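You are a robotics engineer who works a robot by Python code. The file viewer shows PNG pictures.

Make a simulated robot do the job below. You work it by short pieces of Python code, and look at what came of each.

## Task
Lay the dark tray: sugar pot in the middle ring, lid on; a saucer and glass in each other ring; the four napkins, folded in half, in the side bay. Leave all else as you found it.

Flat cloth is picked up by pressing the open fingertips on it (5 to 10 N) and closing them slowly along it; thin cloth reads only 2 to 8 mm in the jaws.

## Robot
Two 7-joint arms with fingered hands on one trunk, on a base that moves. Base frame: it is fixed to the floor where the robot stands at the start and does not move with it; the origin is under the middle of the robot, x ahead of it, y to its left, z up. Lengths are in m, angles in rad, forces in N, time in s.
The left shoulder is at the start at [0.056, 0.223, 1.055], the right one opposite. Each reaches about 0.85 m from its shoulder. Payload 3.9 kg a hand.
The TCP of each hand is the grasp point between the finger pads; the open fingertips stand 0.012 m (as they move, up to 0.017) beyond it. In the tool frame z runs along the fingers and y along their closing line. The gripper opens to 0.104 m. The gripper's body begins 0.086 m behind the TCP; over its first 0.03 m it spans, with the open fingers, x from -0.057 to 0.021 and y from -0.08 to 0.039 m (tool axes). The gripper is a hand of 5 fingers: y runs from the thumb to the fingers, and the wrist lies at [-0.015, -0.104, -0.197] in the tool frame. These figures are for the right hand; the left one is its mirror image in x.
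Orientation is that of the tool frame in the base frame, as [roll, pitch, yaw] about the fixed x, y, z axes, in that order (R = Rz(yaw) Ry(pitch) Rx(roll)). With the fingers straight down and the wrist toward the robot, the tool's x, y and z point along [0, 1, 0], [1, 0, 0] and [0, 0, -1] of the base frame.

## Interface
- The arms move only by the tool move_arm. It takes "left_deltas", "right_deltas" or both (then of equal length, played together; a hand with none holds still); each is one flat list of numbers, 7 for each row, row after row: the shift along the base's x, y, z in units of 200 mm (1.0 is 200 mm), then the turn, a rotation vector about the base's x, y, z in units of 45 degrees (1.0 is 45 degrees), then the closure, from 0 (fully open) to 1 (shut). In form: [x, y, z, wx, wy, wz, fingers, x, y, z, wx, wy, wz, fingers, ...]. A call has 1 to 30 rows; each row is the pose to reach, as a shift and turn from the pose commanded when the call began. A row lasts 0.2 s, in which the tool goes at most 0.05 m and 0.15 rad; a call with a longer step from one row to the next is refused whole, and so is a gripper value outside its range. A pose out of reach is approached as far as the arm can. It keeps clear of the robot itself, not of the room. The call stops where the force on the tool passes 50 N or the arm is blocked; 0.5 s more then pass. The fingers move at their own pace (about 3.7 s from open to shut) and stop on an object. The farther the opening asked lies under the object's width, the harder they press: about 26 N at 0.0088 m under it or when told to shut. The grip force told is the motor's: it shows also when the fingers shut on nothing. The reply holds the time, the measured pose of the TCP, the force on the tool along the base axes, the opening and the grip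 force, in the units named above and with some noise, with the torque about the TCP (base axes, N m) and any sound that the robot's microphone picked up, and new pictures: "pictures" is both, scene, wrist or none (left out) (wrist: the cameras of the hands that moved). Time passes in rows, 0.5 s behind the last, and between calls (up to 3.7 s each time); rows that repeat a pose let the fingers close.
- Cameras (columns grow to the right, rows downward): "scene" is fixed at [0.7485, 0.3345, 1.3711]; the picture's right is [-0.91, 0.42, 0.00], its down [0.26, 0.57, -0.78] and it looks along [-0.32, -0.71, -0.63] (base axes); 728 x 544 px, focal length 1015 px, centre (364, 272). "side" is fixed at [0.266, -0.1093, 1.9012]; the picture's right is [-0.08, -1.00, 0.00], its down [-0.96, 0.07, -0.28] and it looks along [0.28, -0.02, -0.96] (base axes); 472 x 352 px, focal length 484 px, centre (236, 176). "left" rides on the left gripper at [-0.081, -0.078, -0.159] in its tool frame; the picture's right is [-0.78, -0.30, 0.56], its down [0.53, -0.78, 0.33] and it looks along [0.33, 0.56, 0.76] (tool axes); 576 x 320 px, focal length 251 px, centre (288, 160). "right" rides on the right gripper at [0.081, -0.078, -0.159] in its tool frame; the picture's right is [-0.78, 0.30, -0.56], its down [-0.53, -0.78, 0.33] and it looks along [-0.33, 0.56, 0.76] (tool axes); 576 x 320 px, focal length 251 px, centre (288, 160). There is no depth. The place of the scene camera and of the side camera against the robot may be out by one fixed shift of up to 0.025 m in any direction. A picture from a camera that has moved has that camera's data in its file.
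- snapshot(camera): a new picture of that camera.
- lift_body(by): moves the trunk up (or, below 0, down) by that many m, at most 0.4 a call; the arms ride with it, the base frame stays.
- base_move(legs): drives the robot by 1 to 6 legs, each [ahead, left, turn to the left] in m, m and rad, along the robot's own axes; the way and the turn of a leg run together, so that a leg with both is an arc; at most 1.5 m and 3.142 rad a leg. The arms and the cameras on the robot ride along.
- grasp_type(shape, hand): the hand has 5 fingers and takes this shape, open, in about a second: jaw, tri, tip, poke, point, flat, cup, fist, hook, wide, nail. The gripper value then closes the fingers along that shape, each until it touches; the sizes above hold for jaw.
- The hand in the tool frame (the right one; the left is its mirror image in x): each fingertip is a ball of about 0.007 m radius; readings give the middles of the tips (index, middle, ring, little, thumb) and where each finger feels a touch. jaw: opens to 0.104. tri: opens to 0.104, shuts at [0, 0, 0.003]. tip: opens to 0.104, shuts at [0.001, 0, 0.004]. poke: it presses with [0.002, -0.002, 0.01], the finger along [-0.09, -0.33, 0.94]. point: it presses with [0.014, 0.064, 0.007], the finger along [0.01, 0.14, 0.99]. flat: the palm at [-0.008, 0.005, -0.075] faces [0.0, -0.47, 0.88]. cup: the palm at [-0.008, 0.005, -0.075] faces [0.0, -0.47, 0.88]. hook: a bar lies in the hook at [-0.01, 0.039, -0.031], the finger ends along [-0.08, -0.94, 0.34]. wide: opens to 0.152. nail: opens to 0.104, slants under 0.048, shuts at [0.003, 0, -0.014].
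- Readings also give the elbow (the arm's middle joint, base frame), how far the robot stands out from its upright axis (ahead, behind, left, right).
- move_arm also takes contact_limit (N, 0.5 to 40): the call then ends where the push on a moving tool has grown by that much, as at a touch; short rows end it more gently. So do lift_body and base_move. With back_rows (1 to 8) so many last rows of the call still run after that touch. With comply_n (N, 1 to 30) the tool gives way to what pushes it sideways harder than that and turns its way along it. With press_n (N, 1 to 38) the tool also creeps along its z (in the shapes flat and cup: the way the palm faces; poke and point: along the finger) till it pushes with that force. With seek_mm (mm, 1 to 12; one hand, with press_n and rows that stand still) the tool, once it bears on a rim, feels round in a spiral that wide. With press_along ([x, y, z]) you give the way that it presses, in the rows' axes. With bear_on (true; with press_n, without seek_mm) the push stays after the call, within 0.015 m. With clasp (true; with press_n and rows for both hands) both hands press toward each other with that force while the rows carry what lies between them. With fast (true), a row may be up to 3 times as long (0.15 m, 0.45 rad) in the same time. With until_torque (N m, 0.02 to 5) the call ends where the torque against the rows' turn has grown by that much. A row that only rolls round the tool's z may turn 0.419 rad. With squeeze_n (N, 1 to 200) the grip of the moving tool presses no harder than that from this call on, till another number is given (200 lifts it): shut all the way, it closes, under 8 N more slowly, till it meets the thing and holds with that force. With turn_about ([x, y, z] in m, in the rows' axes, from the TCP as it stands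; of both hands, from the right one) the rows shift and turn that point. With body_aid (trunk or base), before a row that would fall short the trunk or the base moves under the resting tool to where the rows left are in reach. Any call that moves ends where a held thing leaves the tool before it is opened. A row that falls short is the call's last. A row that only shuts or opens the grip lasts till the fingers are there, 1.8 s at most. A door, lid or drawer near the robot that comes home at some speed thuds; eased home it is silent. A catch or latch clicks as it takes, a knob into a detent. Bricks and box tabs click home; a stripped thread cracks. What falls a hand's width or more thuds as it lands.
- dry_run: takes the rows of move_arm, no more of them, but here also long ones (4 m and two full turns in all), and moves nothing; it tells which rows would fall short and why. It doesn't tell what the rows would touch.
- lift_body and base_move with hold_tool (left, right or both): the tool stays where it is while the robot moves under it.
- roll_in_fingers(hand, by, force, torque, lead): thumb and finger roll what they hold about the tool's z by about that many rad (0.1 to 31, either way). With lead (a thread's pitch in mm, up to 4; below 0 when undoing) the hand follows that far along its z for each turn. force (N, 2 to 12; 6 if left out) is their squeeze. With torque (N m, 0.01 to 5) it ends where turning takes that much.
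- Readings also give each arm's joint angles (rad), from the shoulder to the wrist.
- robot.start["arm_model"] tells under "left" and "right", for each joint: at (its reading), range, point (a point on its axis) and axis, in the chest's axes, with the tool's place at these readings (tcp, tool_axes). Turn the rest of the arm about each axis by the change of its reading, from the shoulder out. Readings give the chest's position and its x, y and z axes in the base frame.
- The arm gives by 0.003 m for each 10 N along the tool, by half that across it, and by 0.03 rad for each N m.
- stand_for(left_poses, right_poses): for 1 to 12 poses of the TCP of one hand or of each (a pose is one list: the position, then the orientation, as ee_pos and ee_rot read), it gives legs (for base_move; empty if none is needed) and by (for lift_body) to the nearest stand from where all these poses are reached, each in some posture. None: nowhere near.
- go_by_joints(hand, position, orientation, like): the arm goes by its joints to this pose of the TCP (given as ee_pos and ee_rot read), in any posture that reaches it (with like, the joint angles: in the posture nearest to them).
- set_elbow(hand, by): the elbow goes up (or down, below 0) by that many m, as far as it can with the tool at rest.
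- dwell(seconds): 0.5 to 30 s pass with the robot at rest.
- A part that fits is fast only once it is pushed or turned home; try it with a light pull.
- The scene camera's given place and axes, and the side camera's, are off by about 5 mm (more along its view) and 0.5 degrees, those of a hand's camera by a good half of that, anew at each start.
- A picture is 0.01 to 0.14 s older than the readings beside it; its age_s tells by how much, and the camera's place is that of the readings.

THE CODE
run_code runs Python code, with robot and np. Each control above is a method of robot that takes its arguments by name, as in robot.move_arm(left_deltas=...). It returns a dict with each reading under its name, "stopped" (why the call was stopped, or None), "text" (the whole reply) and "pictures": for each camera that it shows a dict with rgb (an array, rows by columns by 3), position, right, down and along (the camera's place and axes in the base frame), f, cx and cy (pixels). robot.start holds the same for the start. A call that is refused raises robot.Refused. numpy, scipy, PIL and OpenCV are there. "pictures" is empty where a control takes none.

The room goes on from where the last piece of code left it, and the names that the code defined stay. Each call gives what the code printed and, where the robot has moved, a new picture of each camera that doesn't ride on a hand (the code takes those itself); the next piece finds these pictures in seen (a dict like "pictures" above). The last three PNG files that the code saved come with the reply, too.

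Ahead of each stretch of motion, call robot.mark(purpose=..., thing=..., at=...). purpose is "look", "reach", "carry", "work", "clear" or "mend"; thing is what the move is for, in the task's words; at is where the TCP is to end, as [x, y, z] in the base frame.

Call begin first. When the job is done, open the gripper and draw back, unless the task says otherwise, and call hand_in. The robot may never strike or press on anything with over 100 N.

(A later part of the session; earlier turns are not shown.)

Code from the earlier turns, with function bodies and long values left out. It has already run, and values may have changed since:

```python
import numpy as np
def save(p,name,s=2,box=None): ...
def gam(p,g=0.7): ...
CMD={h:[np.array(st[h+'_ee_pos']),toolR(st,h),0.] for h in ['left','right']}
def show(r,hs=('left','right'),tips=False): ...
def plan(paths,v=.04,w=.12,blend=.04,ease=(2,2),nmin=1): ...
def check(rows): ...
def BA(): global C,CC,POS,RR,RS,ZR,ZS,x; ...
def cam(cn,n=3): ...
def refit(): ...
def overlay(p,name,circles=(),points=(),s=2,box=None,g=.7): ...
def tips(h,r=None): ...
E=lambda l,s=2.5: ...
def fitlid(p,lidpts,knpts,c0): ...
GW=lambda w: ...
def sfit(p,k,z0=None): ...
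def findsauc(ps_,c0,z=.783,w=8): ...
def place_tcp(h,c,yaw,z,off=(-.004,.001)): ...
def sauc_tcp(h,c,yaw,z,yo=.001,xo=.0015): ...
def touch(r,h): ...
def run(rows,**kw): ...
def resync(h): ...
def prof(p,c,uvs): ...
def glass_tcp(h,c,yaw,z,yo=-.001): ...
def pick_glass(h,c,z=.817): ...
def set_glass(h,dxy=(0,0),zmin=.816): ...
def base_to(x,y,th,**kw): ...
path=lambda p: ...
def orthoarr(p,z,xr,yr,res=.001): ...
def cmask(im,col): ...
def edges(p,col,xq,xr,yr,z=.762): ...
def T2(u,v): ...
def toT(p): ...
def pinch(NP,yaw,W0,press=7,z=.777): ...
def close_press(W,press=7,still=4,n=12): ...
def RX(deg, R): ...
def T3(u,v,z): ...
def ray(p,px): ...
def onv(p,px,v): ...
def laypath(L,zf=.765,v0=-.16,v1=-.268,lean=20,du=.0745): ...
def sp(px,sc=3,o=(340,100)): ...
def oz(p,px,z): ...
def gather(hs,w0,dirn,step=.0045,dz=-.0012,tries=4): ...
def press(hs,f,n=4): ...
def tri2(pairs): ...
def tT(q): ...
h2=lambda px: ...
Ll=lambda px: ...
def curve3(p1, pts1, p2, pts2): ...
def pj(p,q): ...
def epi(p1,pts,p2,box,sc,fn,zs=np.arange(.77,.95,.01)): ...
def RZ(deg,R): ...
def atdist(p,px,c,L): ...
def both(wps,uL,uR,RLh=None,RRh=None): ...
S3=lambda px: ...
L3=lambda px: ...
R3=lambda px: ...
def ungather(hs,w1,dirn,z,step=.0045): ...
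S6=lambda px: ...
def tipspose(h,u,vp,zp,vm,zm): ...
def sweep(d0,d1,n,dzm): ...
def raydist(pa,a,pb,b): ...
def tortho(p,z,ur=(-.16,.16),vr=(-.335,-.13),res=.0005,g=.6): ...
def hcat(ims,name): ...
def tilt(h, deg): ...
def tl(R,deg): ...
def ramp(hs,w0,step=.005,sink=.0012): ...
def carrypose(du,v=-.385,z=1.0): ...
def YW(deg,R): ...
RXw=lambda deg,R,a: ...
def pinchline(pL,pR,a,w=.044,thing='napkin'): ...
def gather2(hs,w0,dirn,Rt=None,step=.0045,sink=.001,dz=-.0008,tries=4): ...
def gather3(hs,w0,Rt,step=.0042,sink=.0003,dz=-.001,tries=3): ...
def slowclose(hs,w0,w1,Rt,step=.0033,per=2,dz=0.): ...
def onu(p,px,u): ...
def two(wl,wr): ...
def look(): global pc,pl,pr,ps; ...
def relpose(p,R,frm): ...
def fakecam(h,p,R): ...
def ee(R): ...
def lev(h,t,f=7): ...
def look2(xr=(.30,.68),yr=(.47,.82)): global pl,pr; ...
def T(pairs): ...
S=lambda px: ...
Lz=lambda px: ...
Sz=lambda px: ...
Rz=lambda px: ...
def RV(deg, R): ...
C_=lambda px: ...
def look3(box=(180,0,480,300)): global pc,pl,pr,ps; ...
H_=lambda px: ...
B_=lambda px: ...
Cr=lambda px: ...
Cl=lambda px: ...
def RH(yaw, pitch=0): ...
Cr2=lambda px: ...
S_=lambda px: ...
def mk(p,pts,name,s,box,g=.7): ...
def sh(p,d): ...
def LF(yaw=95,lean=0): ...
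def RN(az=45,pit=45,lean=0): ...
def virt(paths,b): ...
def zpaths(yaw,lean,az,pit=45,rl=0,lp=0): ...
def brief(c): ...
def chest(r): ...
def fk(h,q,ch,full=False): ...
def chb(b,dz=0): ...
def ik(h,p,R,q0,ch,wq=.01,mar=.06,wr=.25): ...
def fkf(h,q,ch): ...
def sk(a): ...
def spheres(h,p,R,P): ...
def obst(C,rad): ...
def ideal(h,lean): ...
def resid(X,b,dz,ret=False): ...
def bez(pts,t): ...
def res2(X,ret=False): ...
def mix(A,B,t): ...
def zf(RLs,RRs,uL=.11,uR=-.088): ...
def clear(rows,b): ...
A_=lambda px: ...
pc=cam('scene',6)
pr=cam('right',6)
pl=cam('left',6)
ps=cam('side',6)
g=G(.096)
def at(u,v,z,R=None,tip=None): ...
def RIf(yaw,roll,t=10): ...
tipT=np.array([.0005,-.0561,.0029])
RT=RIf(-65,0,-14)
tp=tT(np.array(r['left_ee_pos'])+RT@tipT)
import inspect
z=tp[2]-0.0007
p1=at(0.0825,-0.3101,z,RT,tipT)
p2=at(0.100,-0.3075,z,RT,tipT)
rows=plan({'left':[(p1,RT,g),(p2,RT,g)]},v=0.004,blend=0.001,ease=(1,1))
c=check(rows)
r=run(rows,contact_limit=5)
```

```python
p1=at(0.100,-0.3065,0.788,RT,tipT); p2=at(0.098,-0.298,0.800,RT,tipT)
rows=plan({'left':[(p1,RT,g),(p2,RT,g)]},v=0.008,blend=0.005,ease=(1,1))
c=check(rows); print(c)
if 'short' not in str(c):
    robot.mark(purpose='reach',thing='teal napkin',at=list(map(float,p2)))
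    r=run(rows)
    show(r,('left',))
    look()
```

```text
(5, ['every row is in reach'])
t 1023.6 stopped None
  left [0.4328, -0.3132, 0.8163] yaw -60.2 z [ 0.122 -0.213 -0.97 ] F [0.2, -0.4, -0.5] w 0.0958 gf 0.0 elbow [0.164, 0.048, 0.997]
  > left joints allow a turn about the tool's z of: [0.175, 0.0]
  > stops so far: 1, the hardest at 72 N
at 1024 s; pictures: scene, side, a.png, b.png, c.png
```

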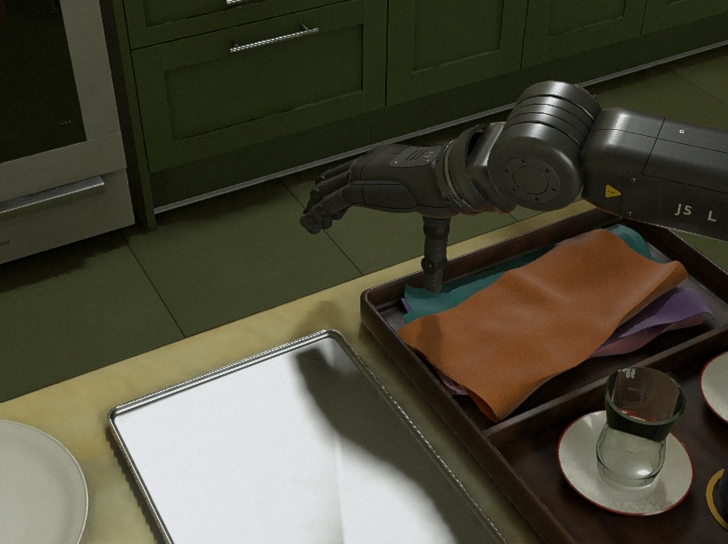

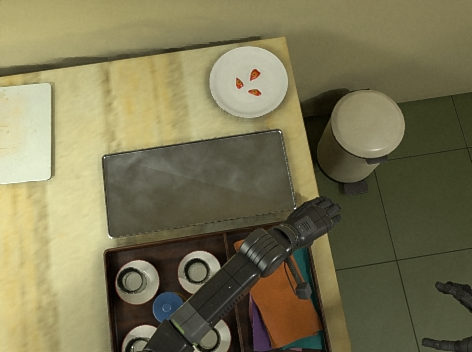

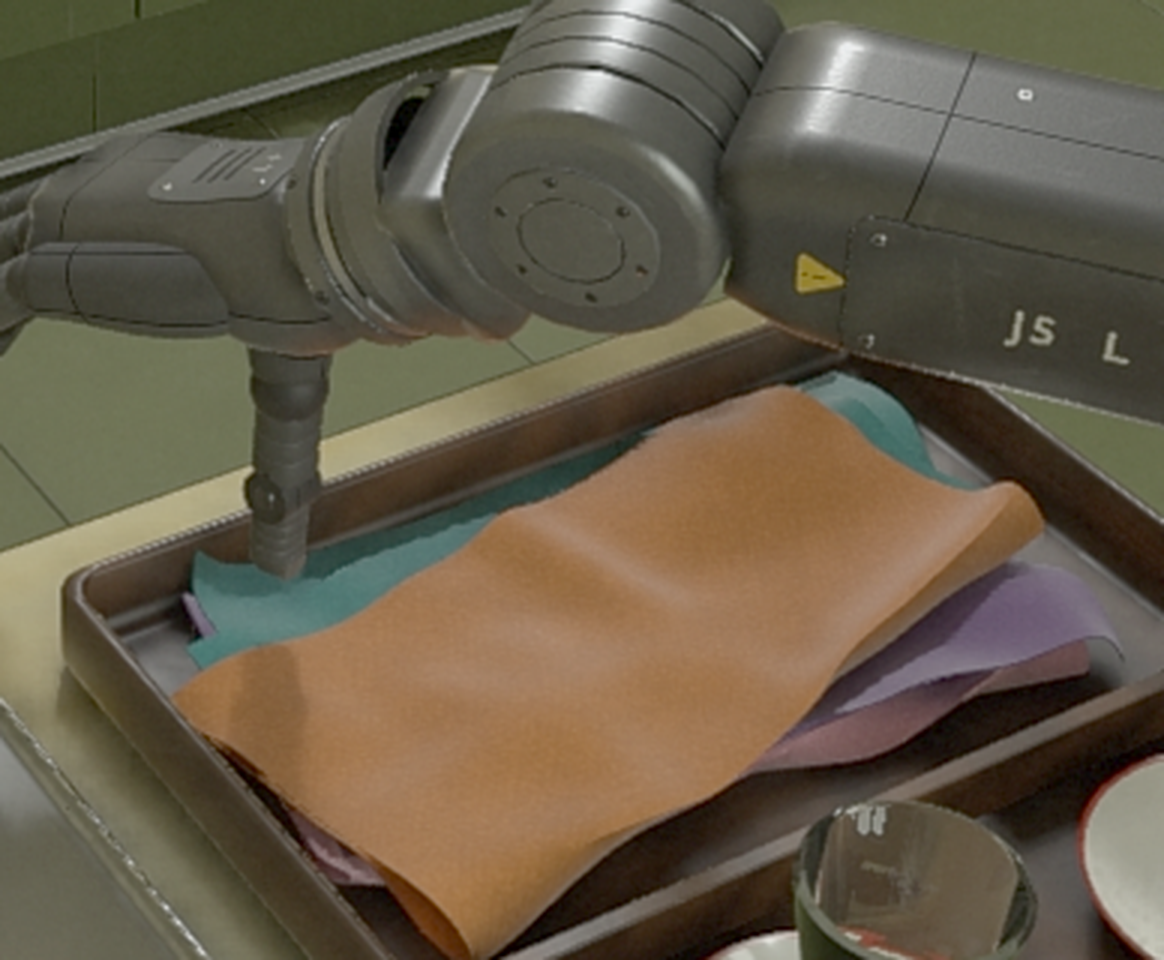

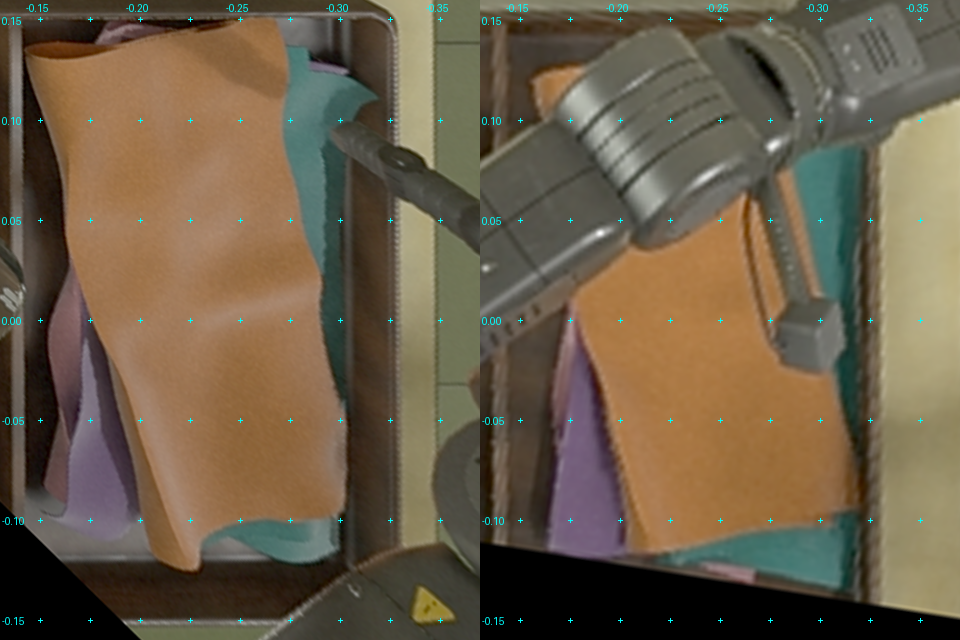

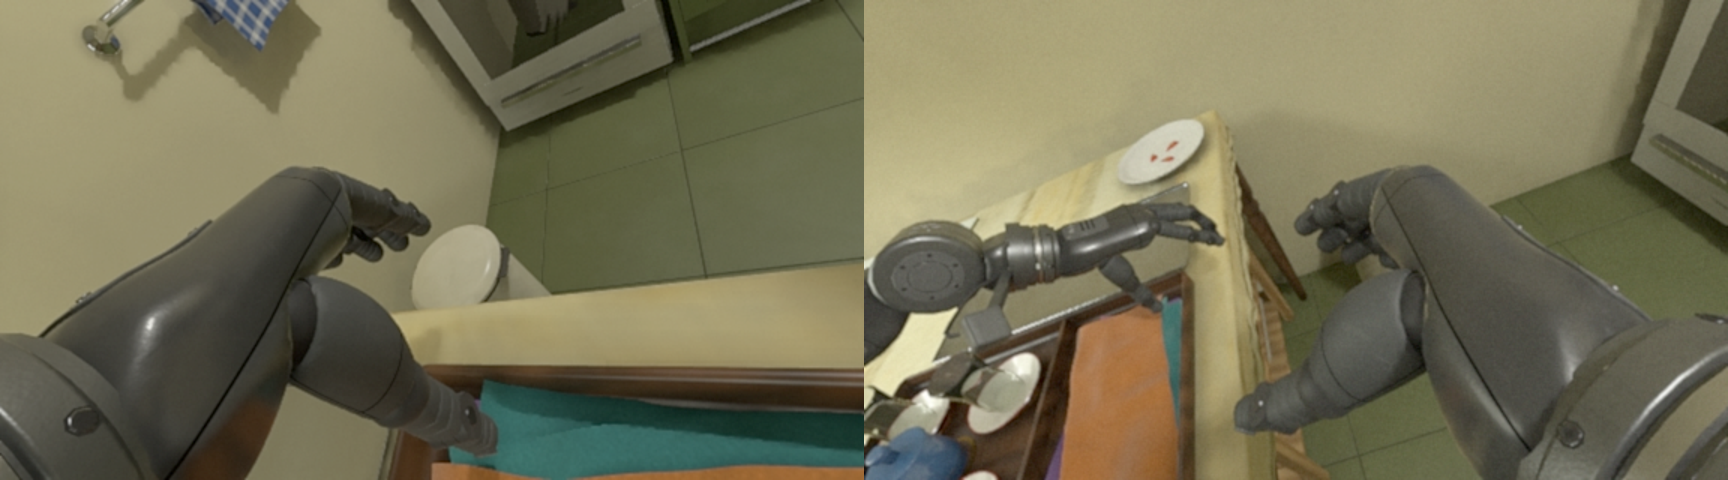

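```python
save(gam(pl,0.7),'a.png',5,(270,230,500,320))
save(gam(ps,0.6),'b.png',10,(385,265,485,345))
save(gam(pr,0.7),'c.png',10,(170,180,250,260))
```

```text
at 1024 s; pictures: a.png, b.png, c.png
```

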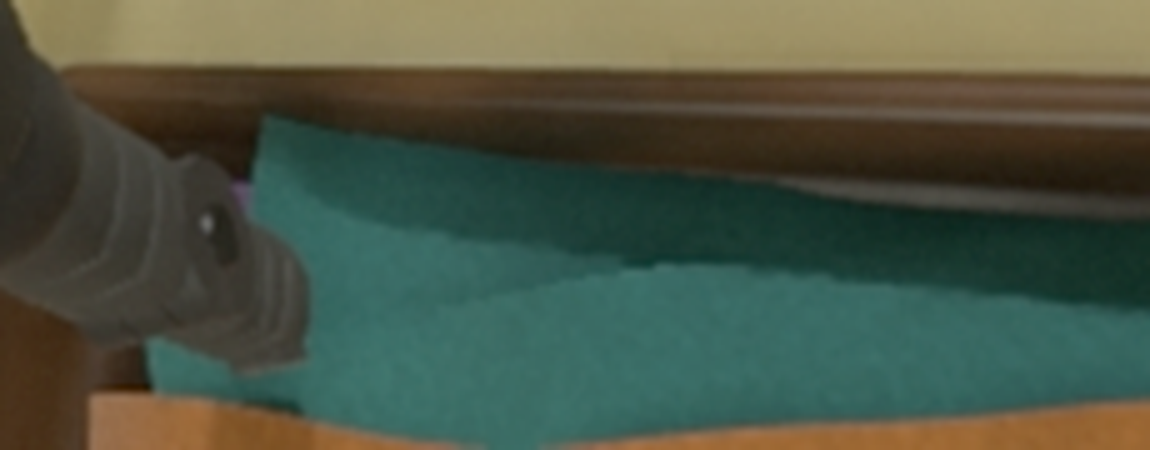

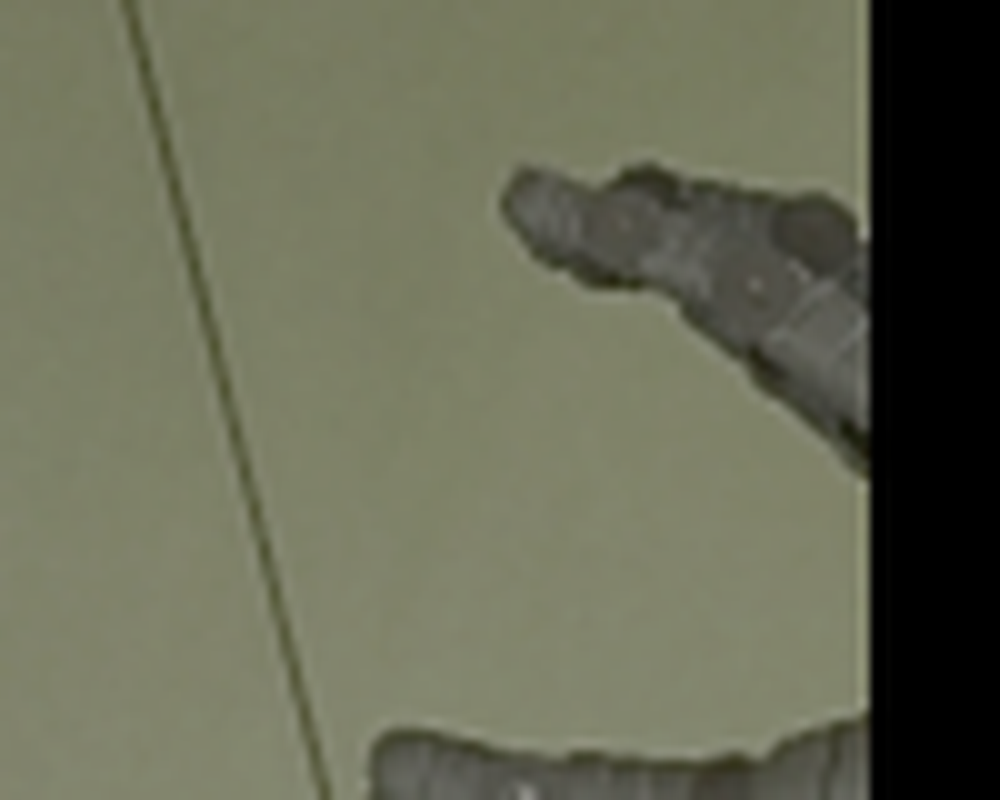

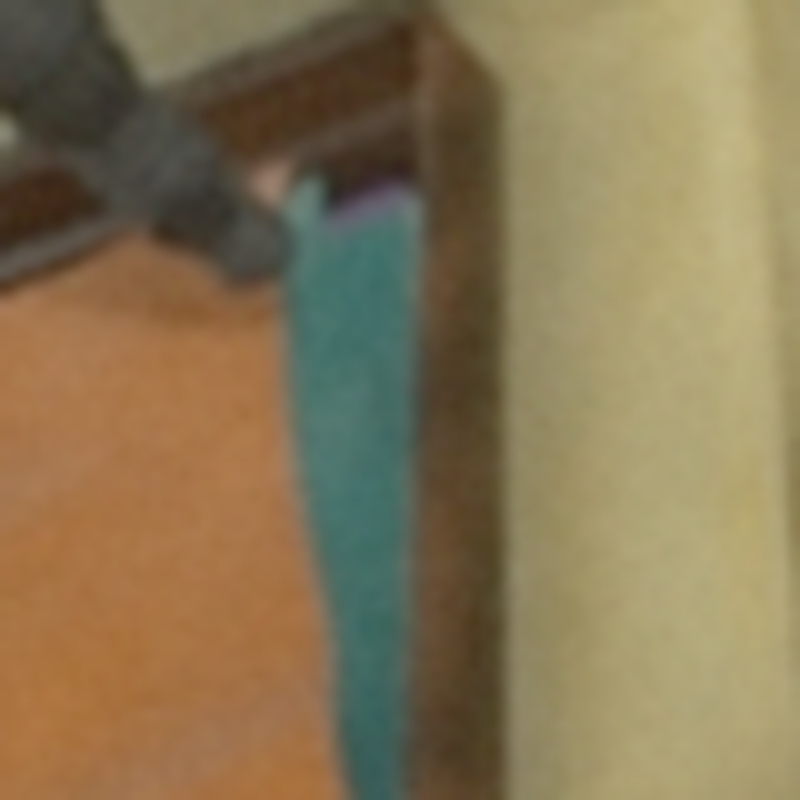

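```python
print('bot',T([(pc,(405.7,284.3)),(pl,(323,253))]))
print('top',T([(pc,(402.7,315.3)),(pl,(299,297)),(pr,(202,197.5))]))
print('top',T([(pc,(402.7,315.3)),(pr,(202,197.5))]))
for px in [(430,320),(500,300),(620,270),(700,265),(900,288)]:
    print('teal top edge',oz(pl,(270+px[0]/5,230+px[1]/5),0.776))
for px in [(100,395),(300,412),(450,445),(700,432),(900,420)]:
    print('orange edge',oz(pl,(270+px[0]/5,230+px[1]/5),0.779), oz(pl,(270+px[0]/5,230+px[1]/5),0.784))
save(gam(pc,0.6),'b.png',10,(385,265,485,345))
```

```text
bot (array([ 0.108, -0.323,  0.785]), array([0.0001, 0.0001]))
top (array([ 0.129, -0.294,  0.778]), array([0.0009, 0.0017, 0.0015]))
top (array([ 0.128, -0.296,  0.778]), array([0.0003, 0.0003]))
teal top edge [ 0.3938196  -0.26985575  0.776     ]
teal top edge [ 0.38471566 -0.2740515   0.776     ]
teal top edge [ 0.37005513 -0.2803086   0.776     ]
teal top edge [ 0.36087975 -0.28253792  0.776     ]
teal top edge [ 0.34042985 -0.2838909   0.776     ]
orange edge [ 0.44200934 -0.2494465   0.779     ] [ 0.43811112 -0.24967721  0.784     ]
orange edge [ 0.40888196 -0.25514296  0.779     ] [ 0.40595927 -0.25520592  0.784     ]
orange edge [ 0.38786089 -0.25659348  0.779     ] [ 0.38555723 -0.25661373  0.784     ]
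orange edge [ 0.35945833 -0.26499629  0.779     ] [ 0.35799106 -0.26476909  0.784     ]
orange edge [ 0.34032914 -0.27080081  0.779     ] [ 0.33942518 -0.27040269  0.784     ]
at 1024 s; pictures: b.png
```

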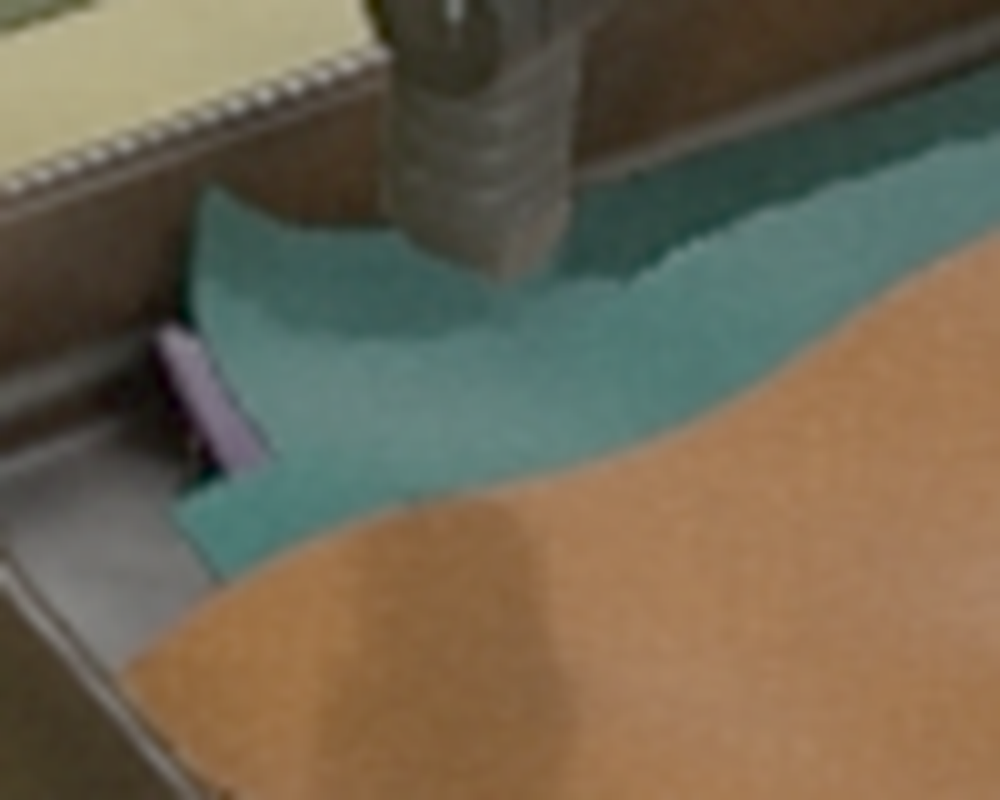

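```python
for px in [(430,320),(500,300),(620,270),(700,265),(900,288)]:
    print('teal top edge',np.round(tT(oz(pl,(270+px[0]/5,230+px[1]/5),0.775)),3))
for px in [(100,395),(300,412),(450,445),(700,432),(900,420)]:
    print('orange edge',np.round(tT(oz(pl,(270+px[0]/5,230+px[1]/5),0.781)),3))
for px in [(130,672),(390,505),(640,450),(860,315)]:
    print('orange edge sc',np.round(tT(oz(pc,(385+px[0]/10,265+px[1]/10),0.781)),3))
for px in [(175,510),(280,455),(630,283),(800,195)]:
    print('teal edge sc',np.round(tT(oz(pc,(385+px[0]/10,265+px[1]/10),0.776)),3))
```

```text
teal top edge [ 0.086 -0.3    0.775]
teal top edge [ 0.076 -0.304  0.775]
teal top edge [ 0.061 -0.309  0.775]
teal top edge [ 0.052 -0.31   0.775]
teal top edge [ 0.031 -0.31   0.775]
orange edge [ 0.133 -0.284  0.781]
orange edge [ 0.1   -0.287  0.781]
orange edge [ 0.079 -0.287  0.781]
orange edge [ 0.051 -0.293  0.781]
orange edge [ 0.031 -0.297  0.781]
orange edge sc [ 0.145 -0.275  0.781]
orange edge sc [ 0.114 -0.283  0.781]
orange edge sc [ 0.091 -0.279  0.781]
orange edge sc [ 0.064 -0.285  0.781]
teal edge sc [ 0.128 -0.296  0.776]
teal edge sc [ 0.116 -0.298  0.776]
teal edge sc [ 0.076 -0.303  0.776]
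teal edge sc [ 0.055 -0.306  0.776]
at 1024 s; pictures: none, as the robot has not moved
```

```python
u0,v0=0.086,-0.2945
p1=at(u0,v0,0.789,RT,tipT); p2=at(u0,v0,0.7755,RT,tipT)
rows=plan({'left':[(p1,RT,g),(p2,RT,g)]},v=0.004,blend=0.003,ease=(1,2))
c=check(rows); print(c)
if 'short' not in str(c):
    robot.mark(purpose='reach',thing='teal napkin',at=list(map(float,p2)))
    r=run(rows,contact_limit=1.0)
    show(r,('left',))
    tp=tT(CMD['left'][0]+RT@tipT); print(tp)
    look()
```

```text
(9, ['every row is in reach'])
t 1026.1 stopped stopped in row 9 (left hand): the force on the tool changed by as much as was asked; the commanded pose now lies on the row's line, as far along as the tool got
  left [0.421, -0.3107, 0.7932] yaw -60.2 z [ 0.121 -0.212 -0.97 ] F [0.0, -0.6, 0.2] w 0.0958 gf 0.1 elbow [0.164, 0.06, 0.983]
  > left joints allow a turn about the tool's z of: [0.0, 0.0]
  > stops so far: 1, the hardest at 72 N
  > stopped in row 9 (left hand): the force on the tool changed by as much as was asked; the commanded pose now lies on the row's line, as far along as the tool got
[ 0.0867 -0.2943  0.7768]
at 1026 s; pictures: scene, side, a.png, b.png, c.png
```

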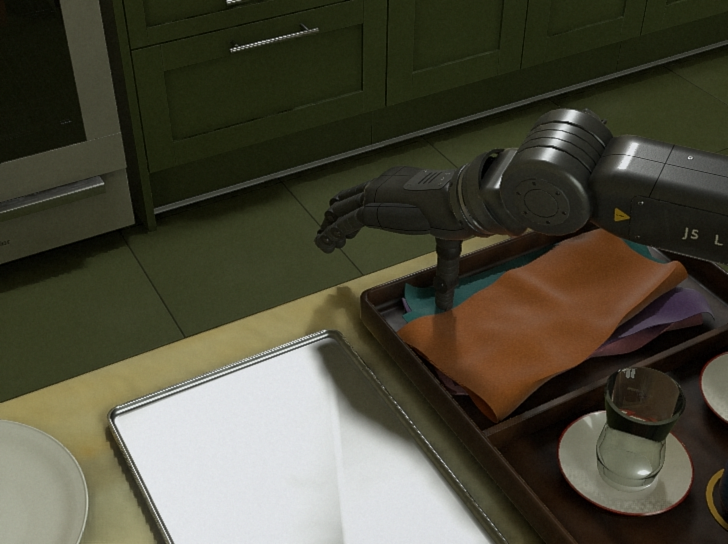

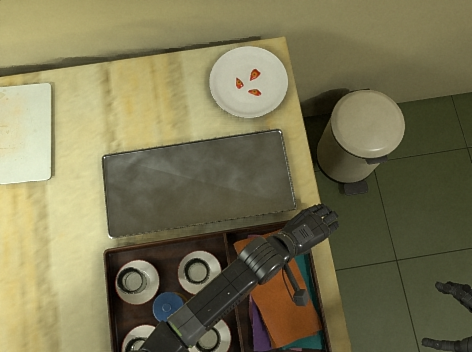

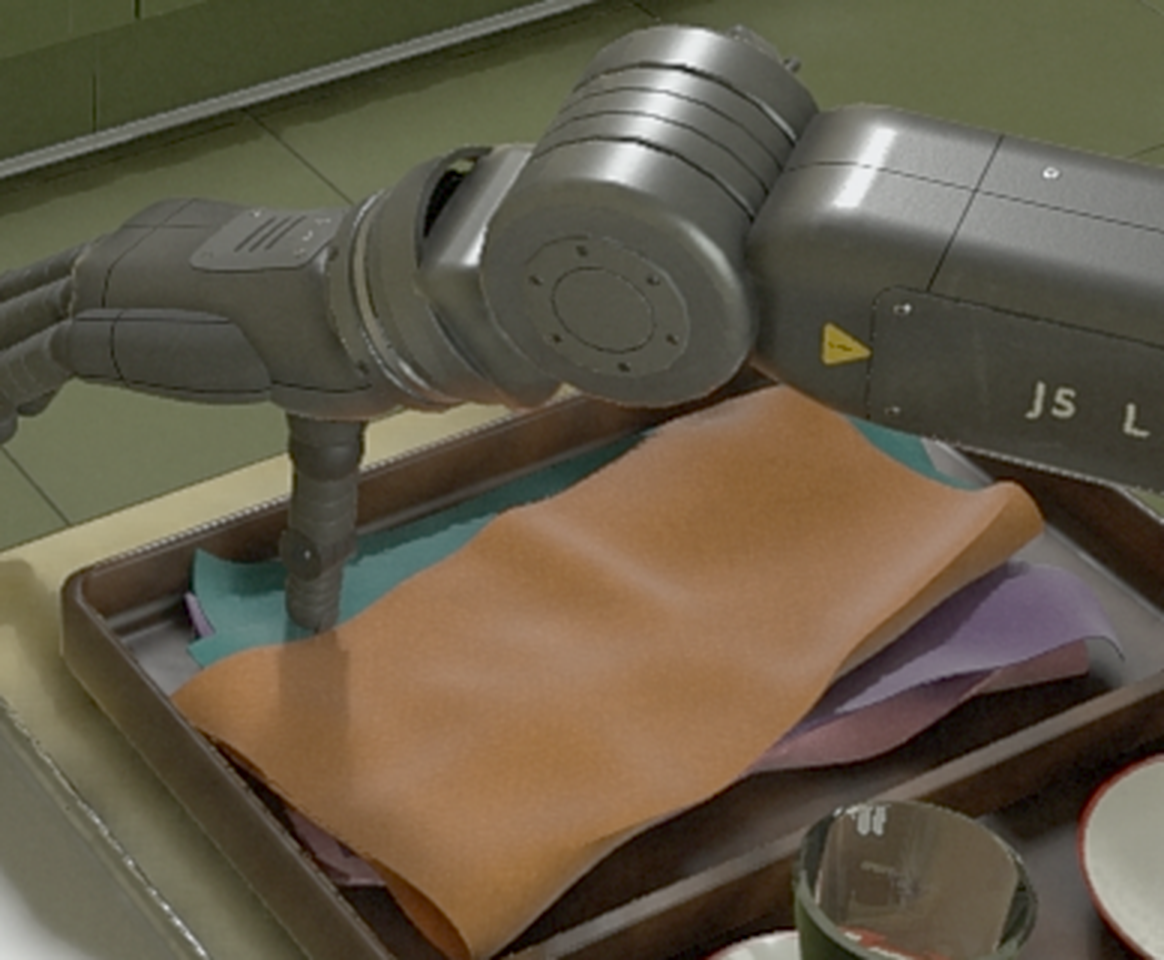

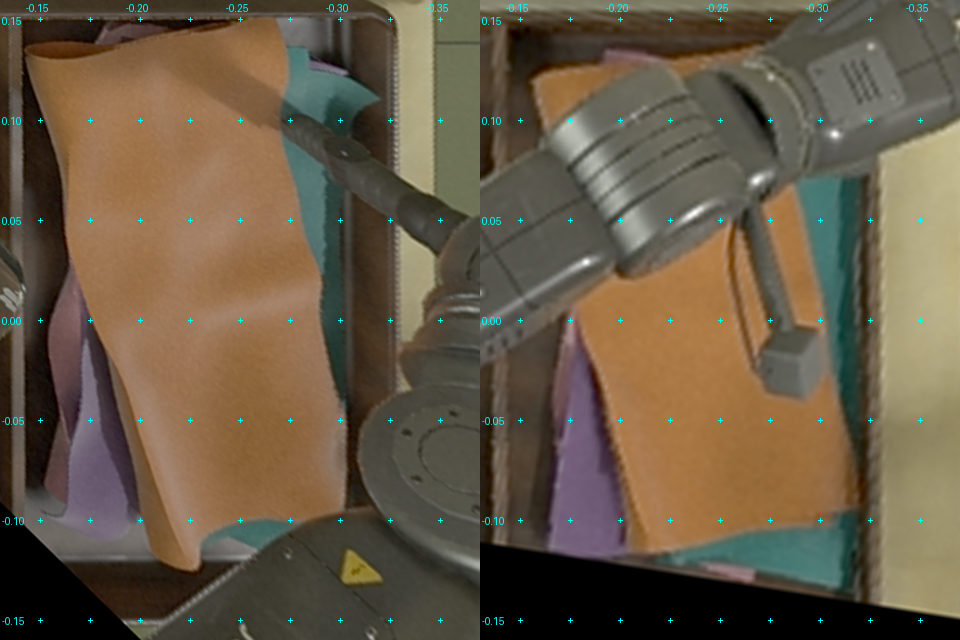

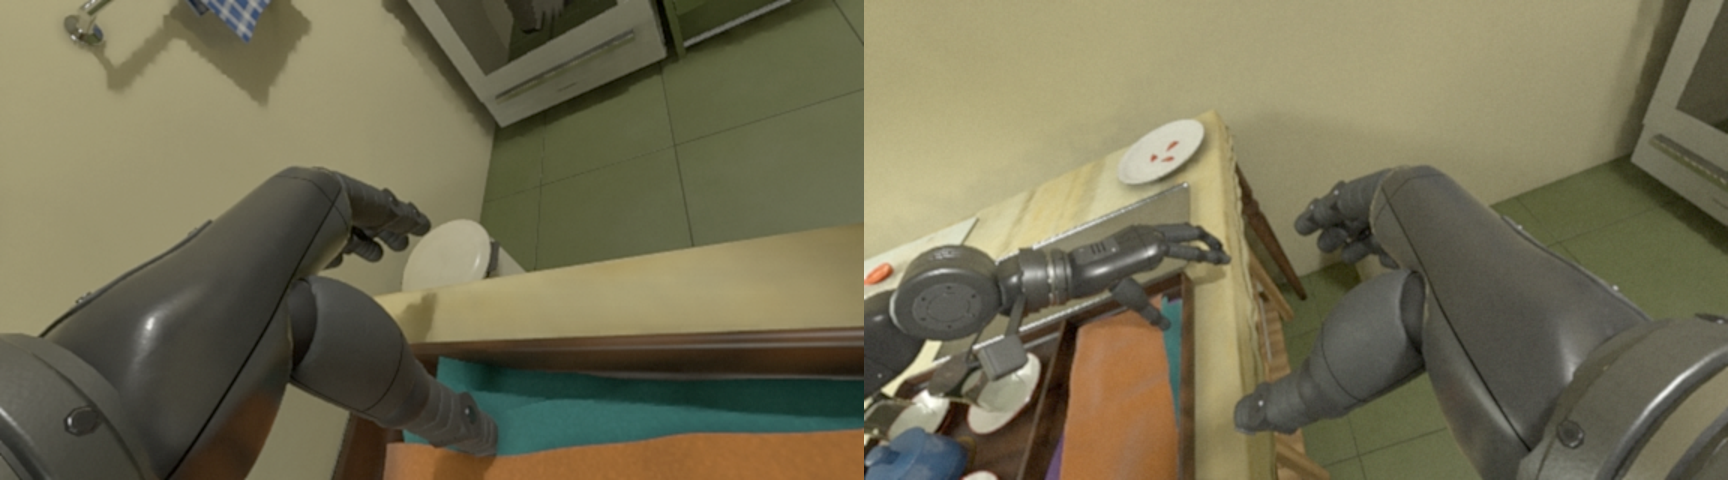

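```python
z=tp[2]-0.0003
p2=at(0.0755,-0.3105,z,RT,tipT)
rows=plan({'left':[(p2,RT,g)]},v=0.004,blend=0.001,ease=(1,1))
c=check(rows); print(c)
if 'short' not in str(c):
    robot.mark(purpose='work',thing='teal napkin',at=list(map(float,p2)))
    r=run(rows,contact_limit=5)
    show(r,('left',))
    tp=tT(CMD['left'][0]+RT@tipT); print(tp)
    look()
```

```text
(6, ['every row is in reach'])
t 1027.8 stopped None
  left [0.4105, -0.3285, 0.7926] yaw -60.2 z [ 0.121 -0.212 -0.97 ] F [0.2, -0.1, 0.3] w 0.0958 gf 0.0 elbow [0.161, 0.049, 0.984]
  > left joints allow a turn about the tool's z of: [0.0, 0.0]
  > stops so far: 1, the hardest at 72 N
[ 0.0755 -0.3105  0.7765]
at 1028 s; pictures: scene, side, a.png, b.png, c.png
```

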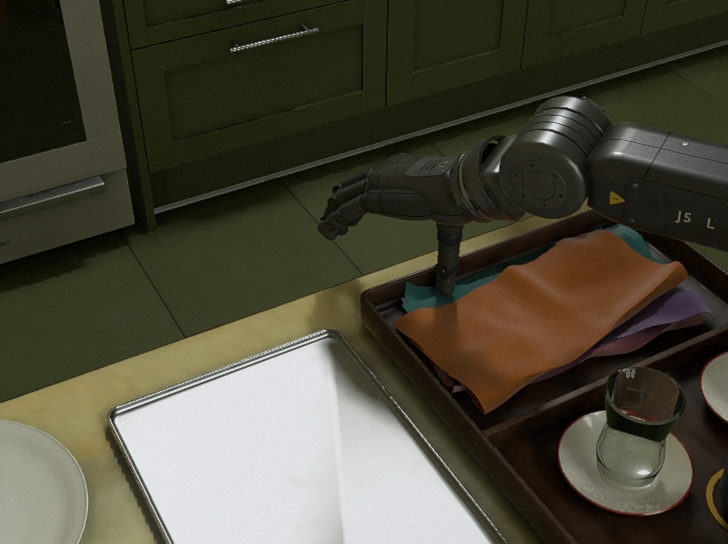

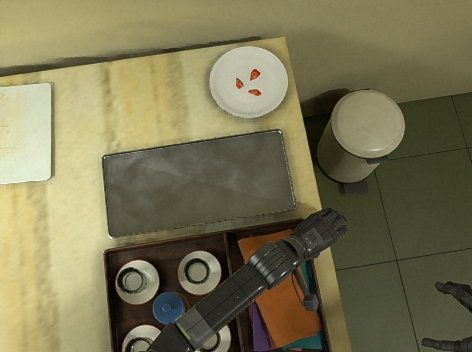

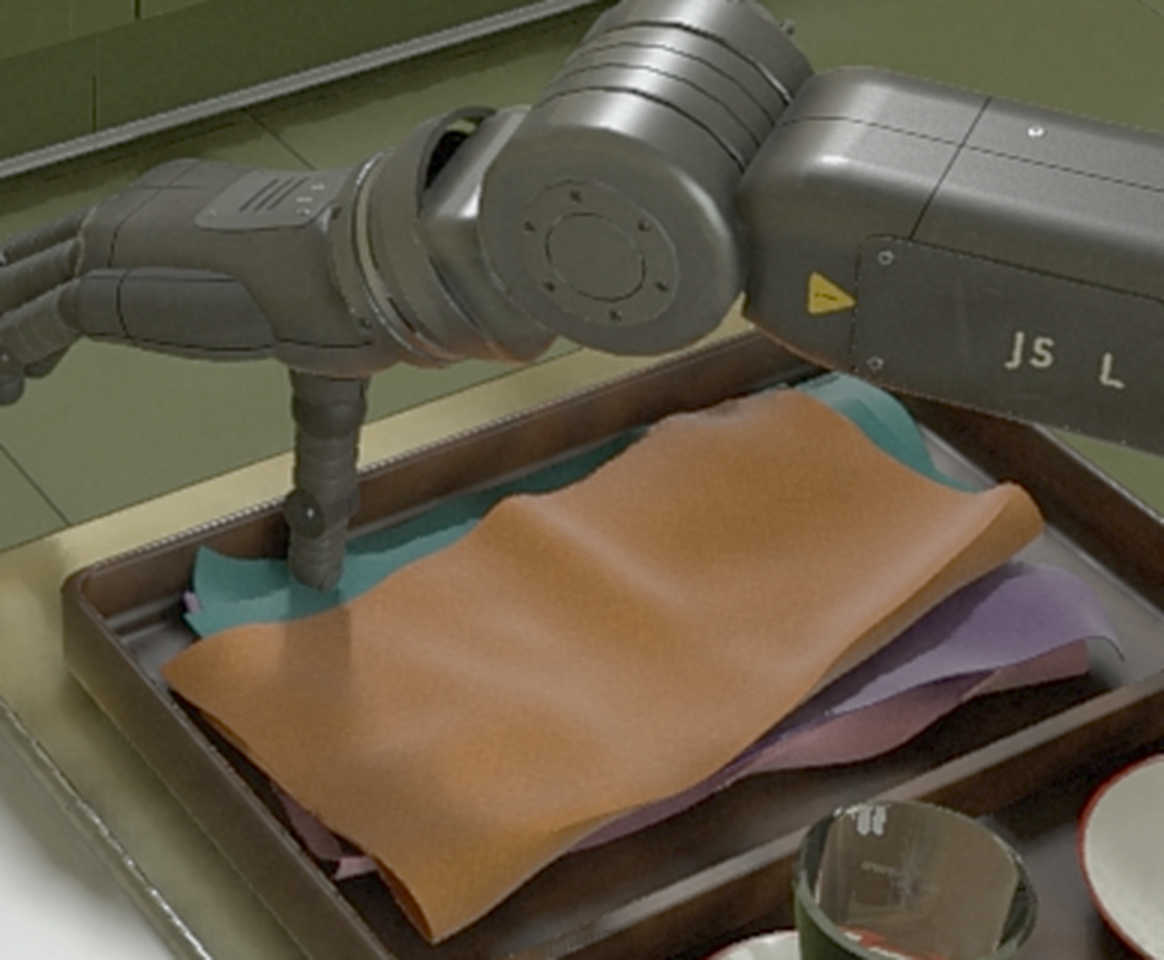

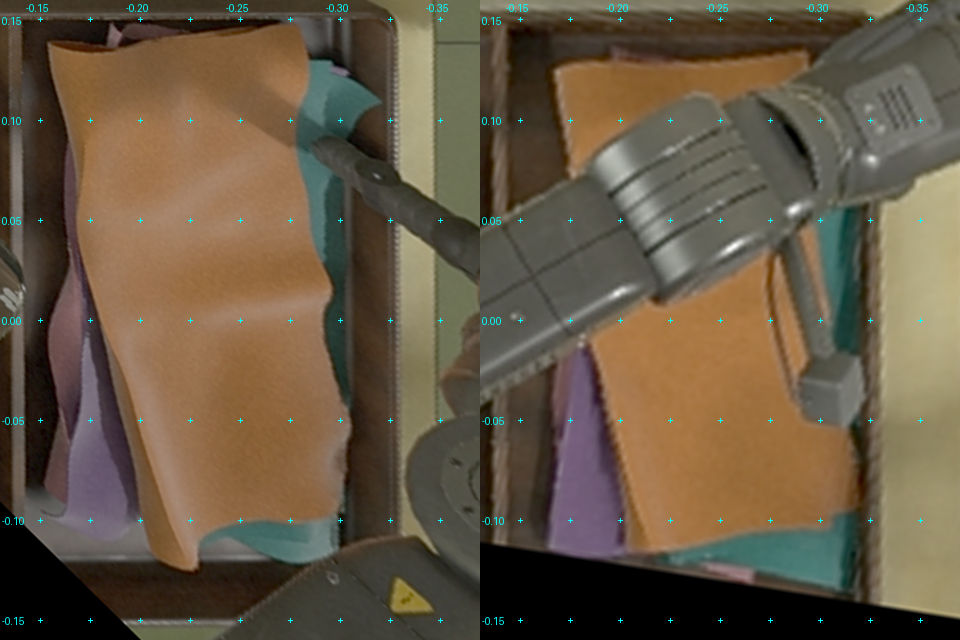

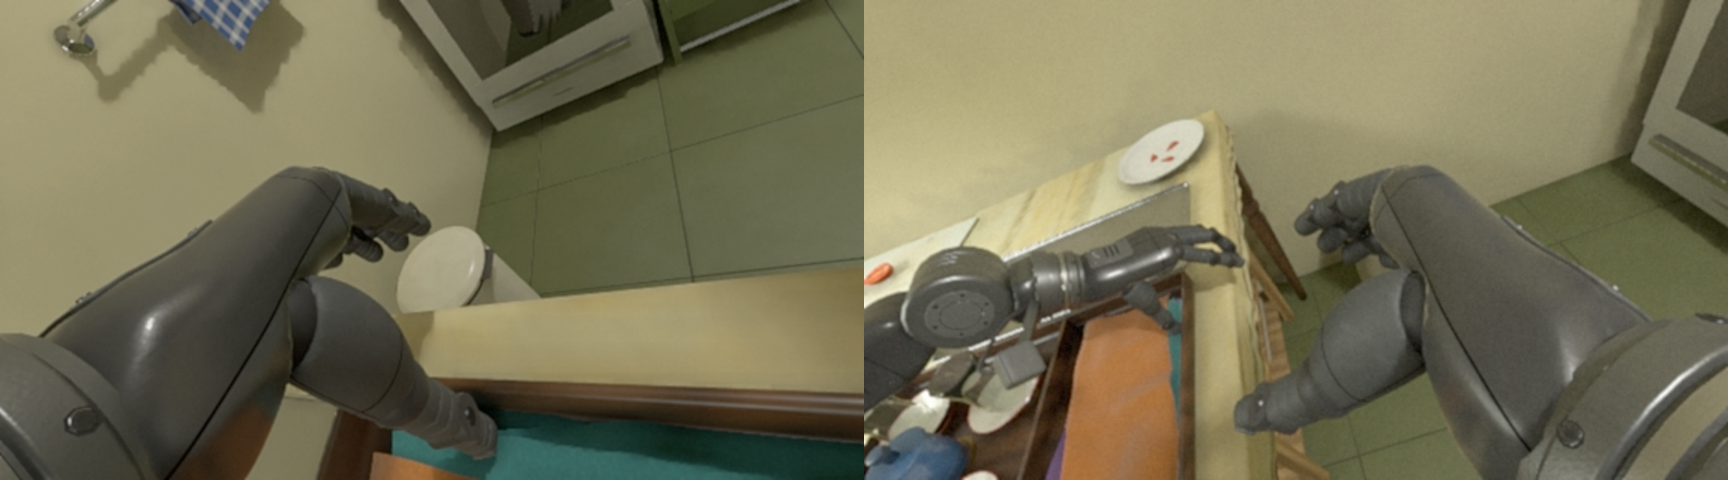

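```python
save(gam(pc,0.6),'b.png',10,(385,265,485,345))
save(gam(pr,0.7),'c.png',10,(170,180,250,260))
save(gam(pl,0.7),'a.png',5,(230,230,460,320))
print(T([(pc,(401.3,305.7)),(pr,(206,197))]))
print(tT(oz(pc,(401.3,305.7),0.778)),tT(onv(pc,(407.7,282),-0.323)))
```

```text
(array([ 0.124, -0.306,  0.78 ]), array([0.0004, 0.0004]))
[ 0.1227 -0.3069  0.778 ] [-0.2053 -0.3305  0.7873]
at 1028 s; pictures: b.png, c.png, a.png
```

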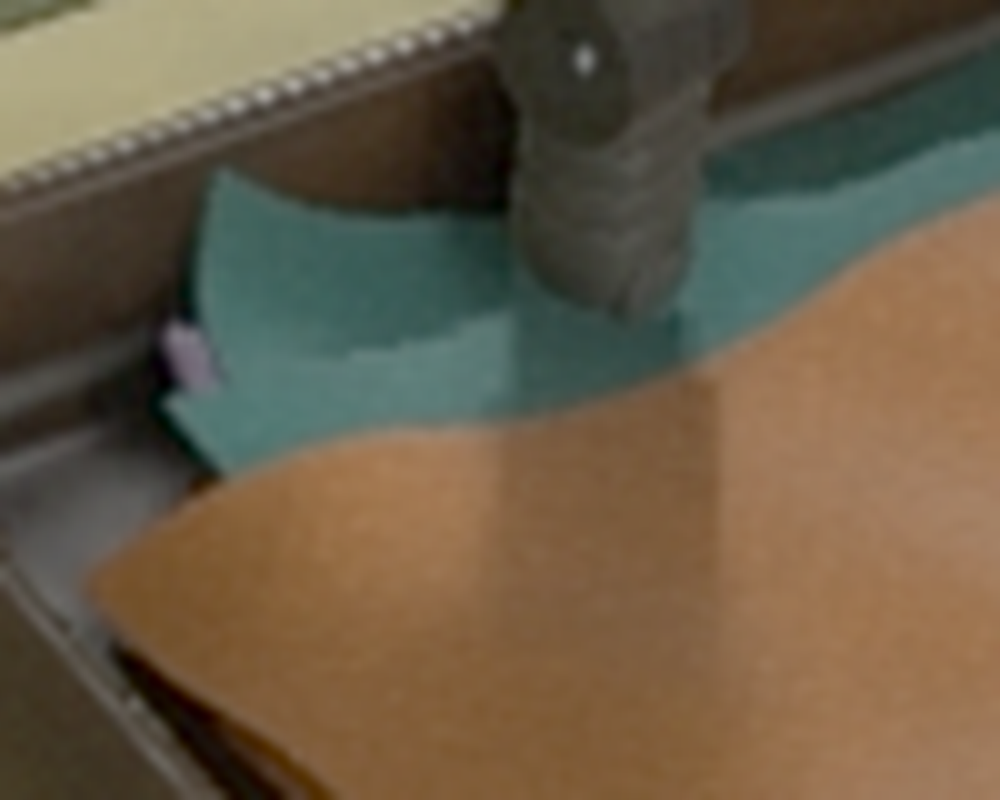

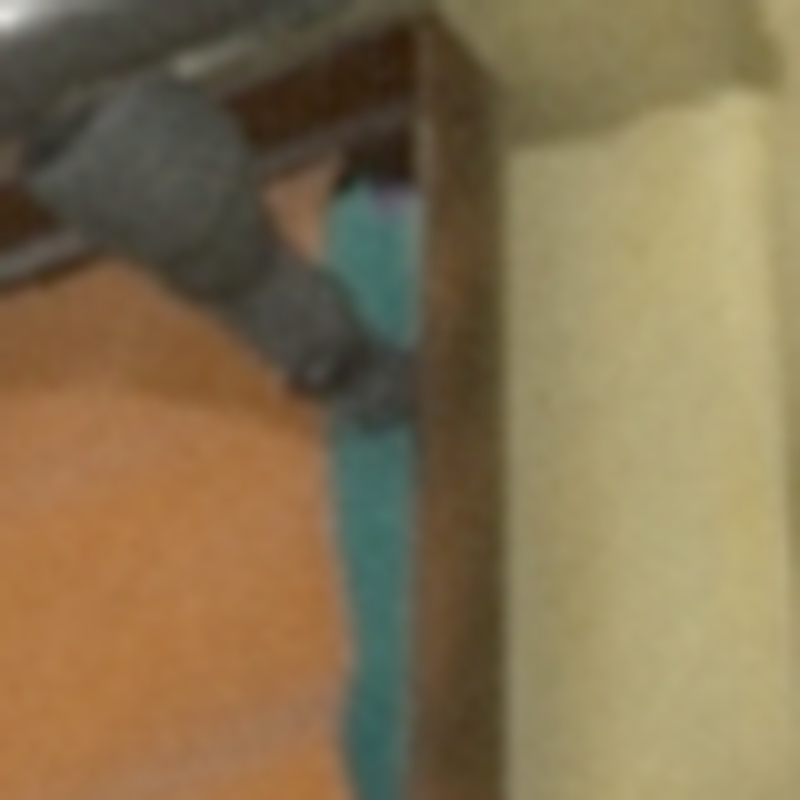

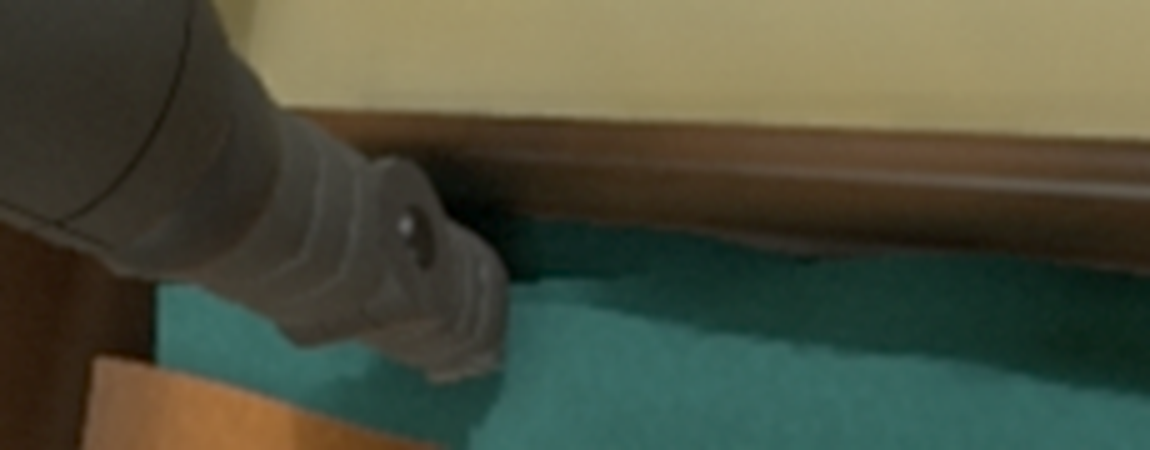

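```python
z=tp[2]
p1=at(0.0675,-0.3118,z,RT,tipT)
rows=plan({'left':[(p1,RT,g)]},v=0.003,blend=0.001,ease=(1,1))
c=check(rows); print(c)
if 'short' not in str(c):
    robot.mark(purpose='work',thing='teal napkin',at=list(map(float,p1)))
    r=run(rows,contact_limit=5)
    show(r,('left',))
    p2=at(0.0675,-0.3100,0.79,RT,tipT); p3=at(0.05,-0.295,0.825,RT,tipT); p4=at(0.0,-0.27,0.85,RT,tipT)
    rows=plan({'left':[(p2,RT,g),(p3,RT,g),(p4,RT,g)]},v=0.016,blend=0.01,ease=(2,2))
    c=check(rows); print(c)
    if 'short' not in str(c):
        robot.mark(purpose='clear',thing='teal napkin',at=list(map(float,p4)))
        r=run(rows); show(r,('left',))
    look()
```

```text
(4, ['every row is in reach'])
t 1029.0 stopped None
  left [0.4023, -0.3301, 0.7924] yaw -60.2 z [ 0.124 -0.212 -0.97 ] F [0.5, -0.4, -0.4] w 0.0939 gf 0.0 elbow [0.163, 0.054, 0.984]
  > left joints allow a turn about the tool's z of: [0.0, 0.0]
  > stops so far: 1, the hardest at 72 N
(10, ['every row is in reach'])
t 1031.3 stopped None
  left [0.332, -0.2938, 0.8668] yaw -60.2 z [ 0.124 -0.212 -0.97 ] F [0.3, -0.5, -0.4] w 0.0939 gf 0.1 elbow [0.176, 0.134, 1.028]
  > left joints allow a turn about the tool's z of: [1.222, -1.571]
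  > stops so far: 1, the hardest at 72 N
at 1031 s; pictures: scene, side, a.png, b.png, c.png
```

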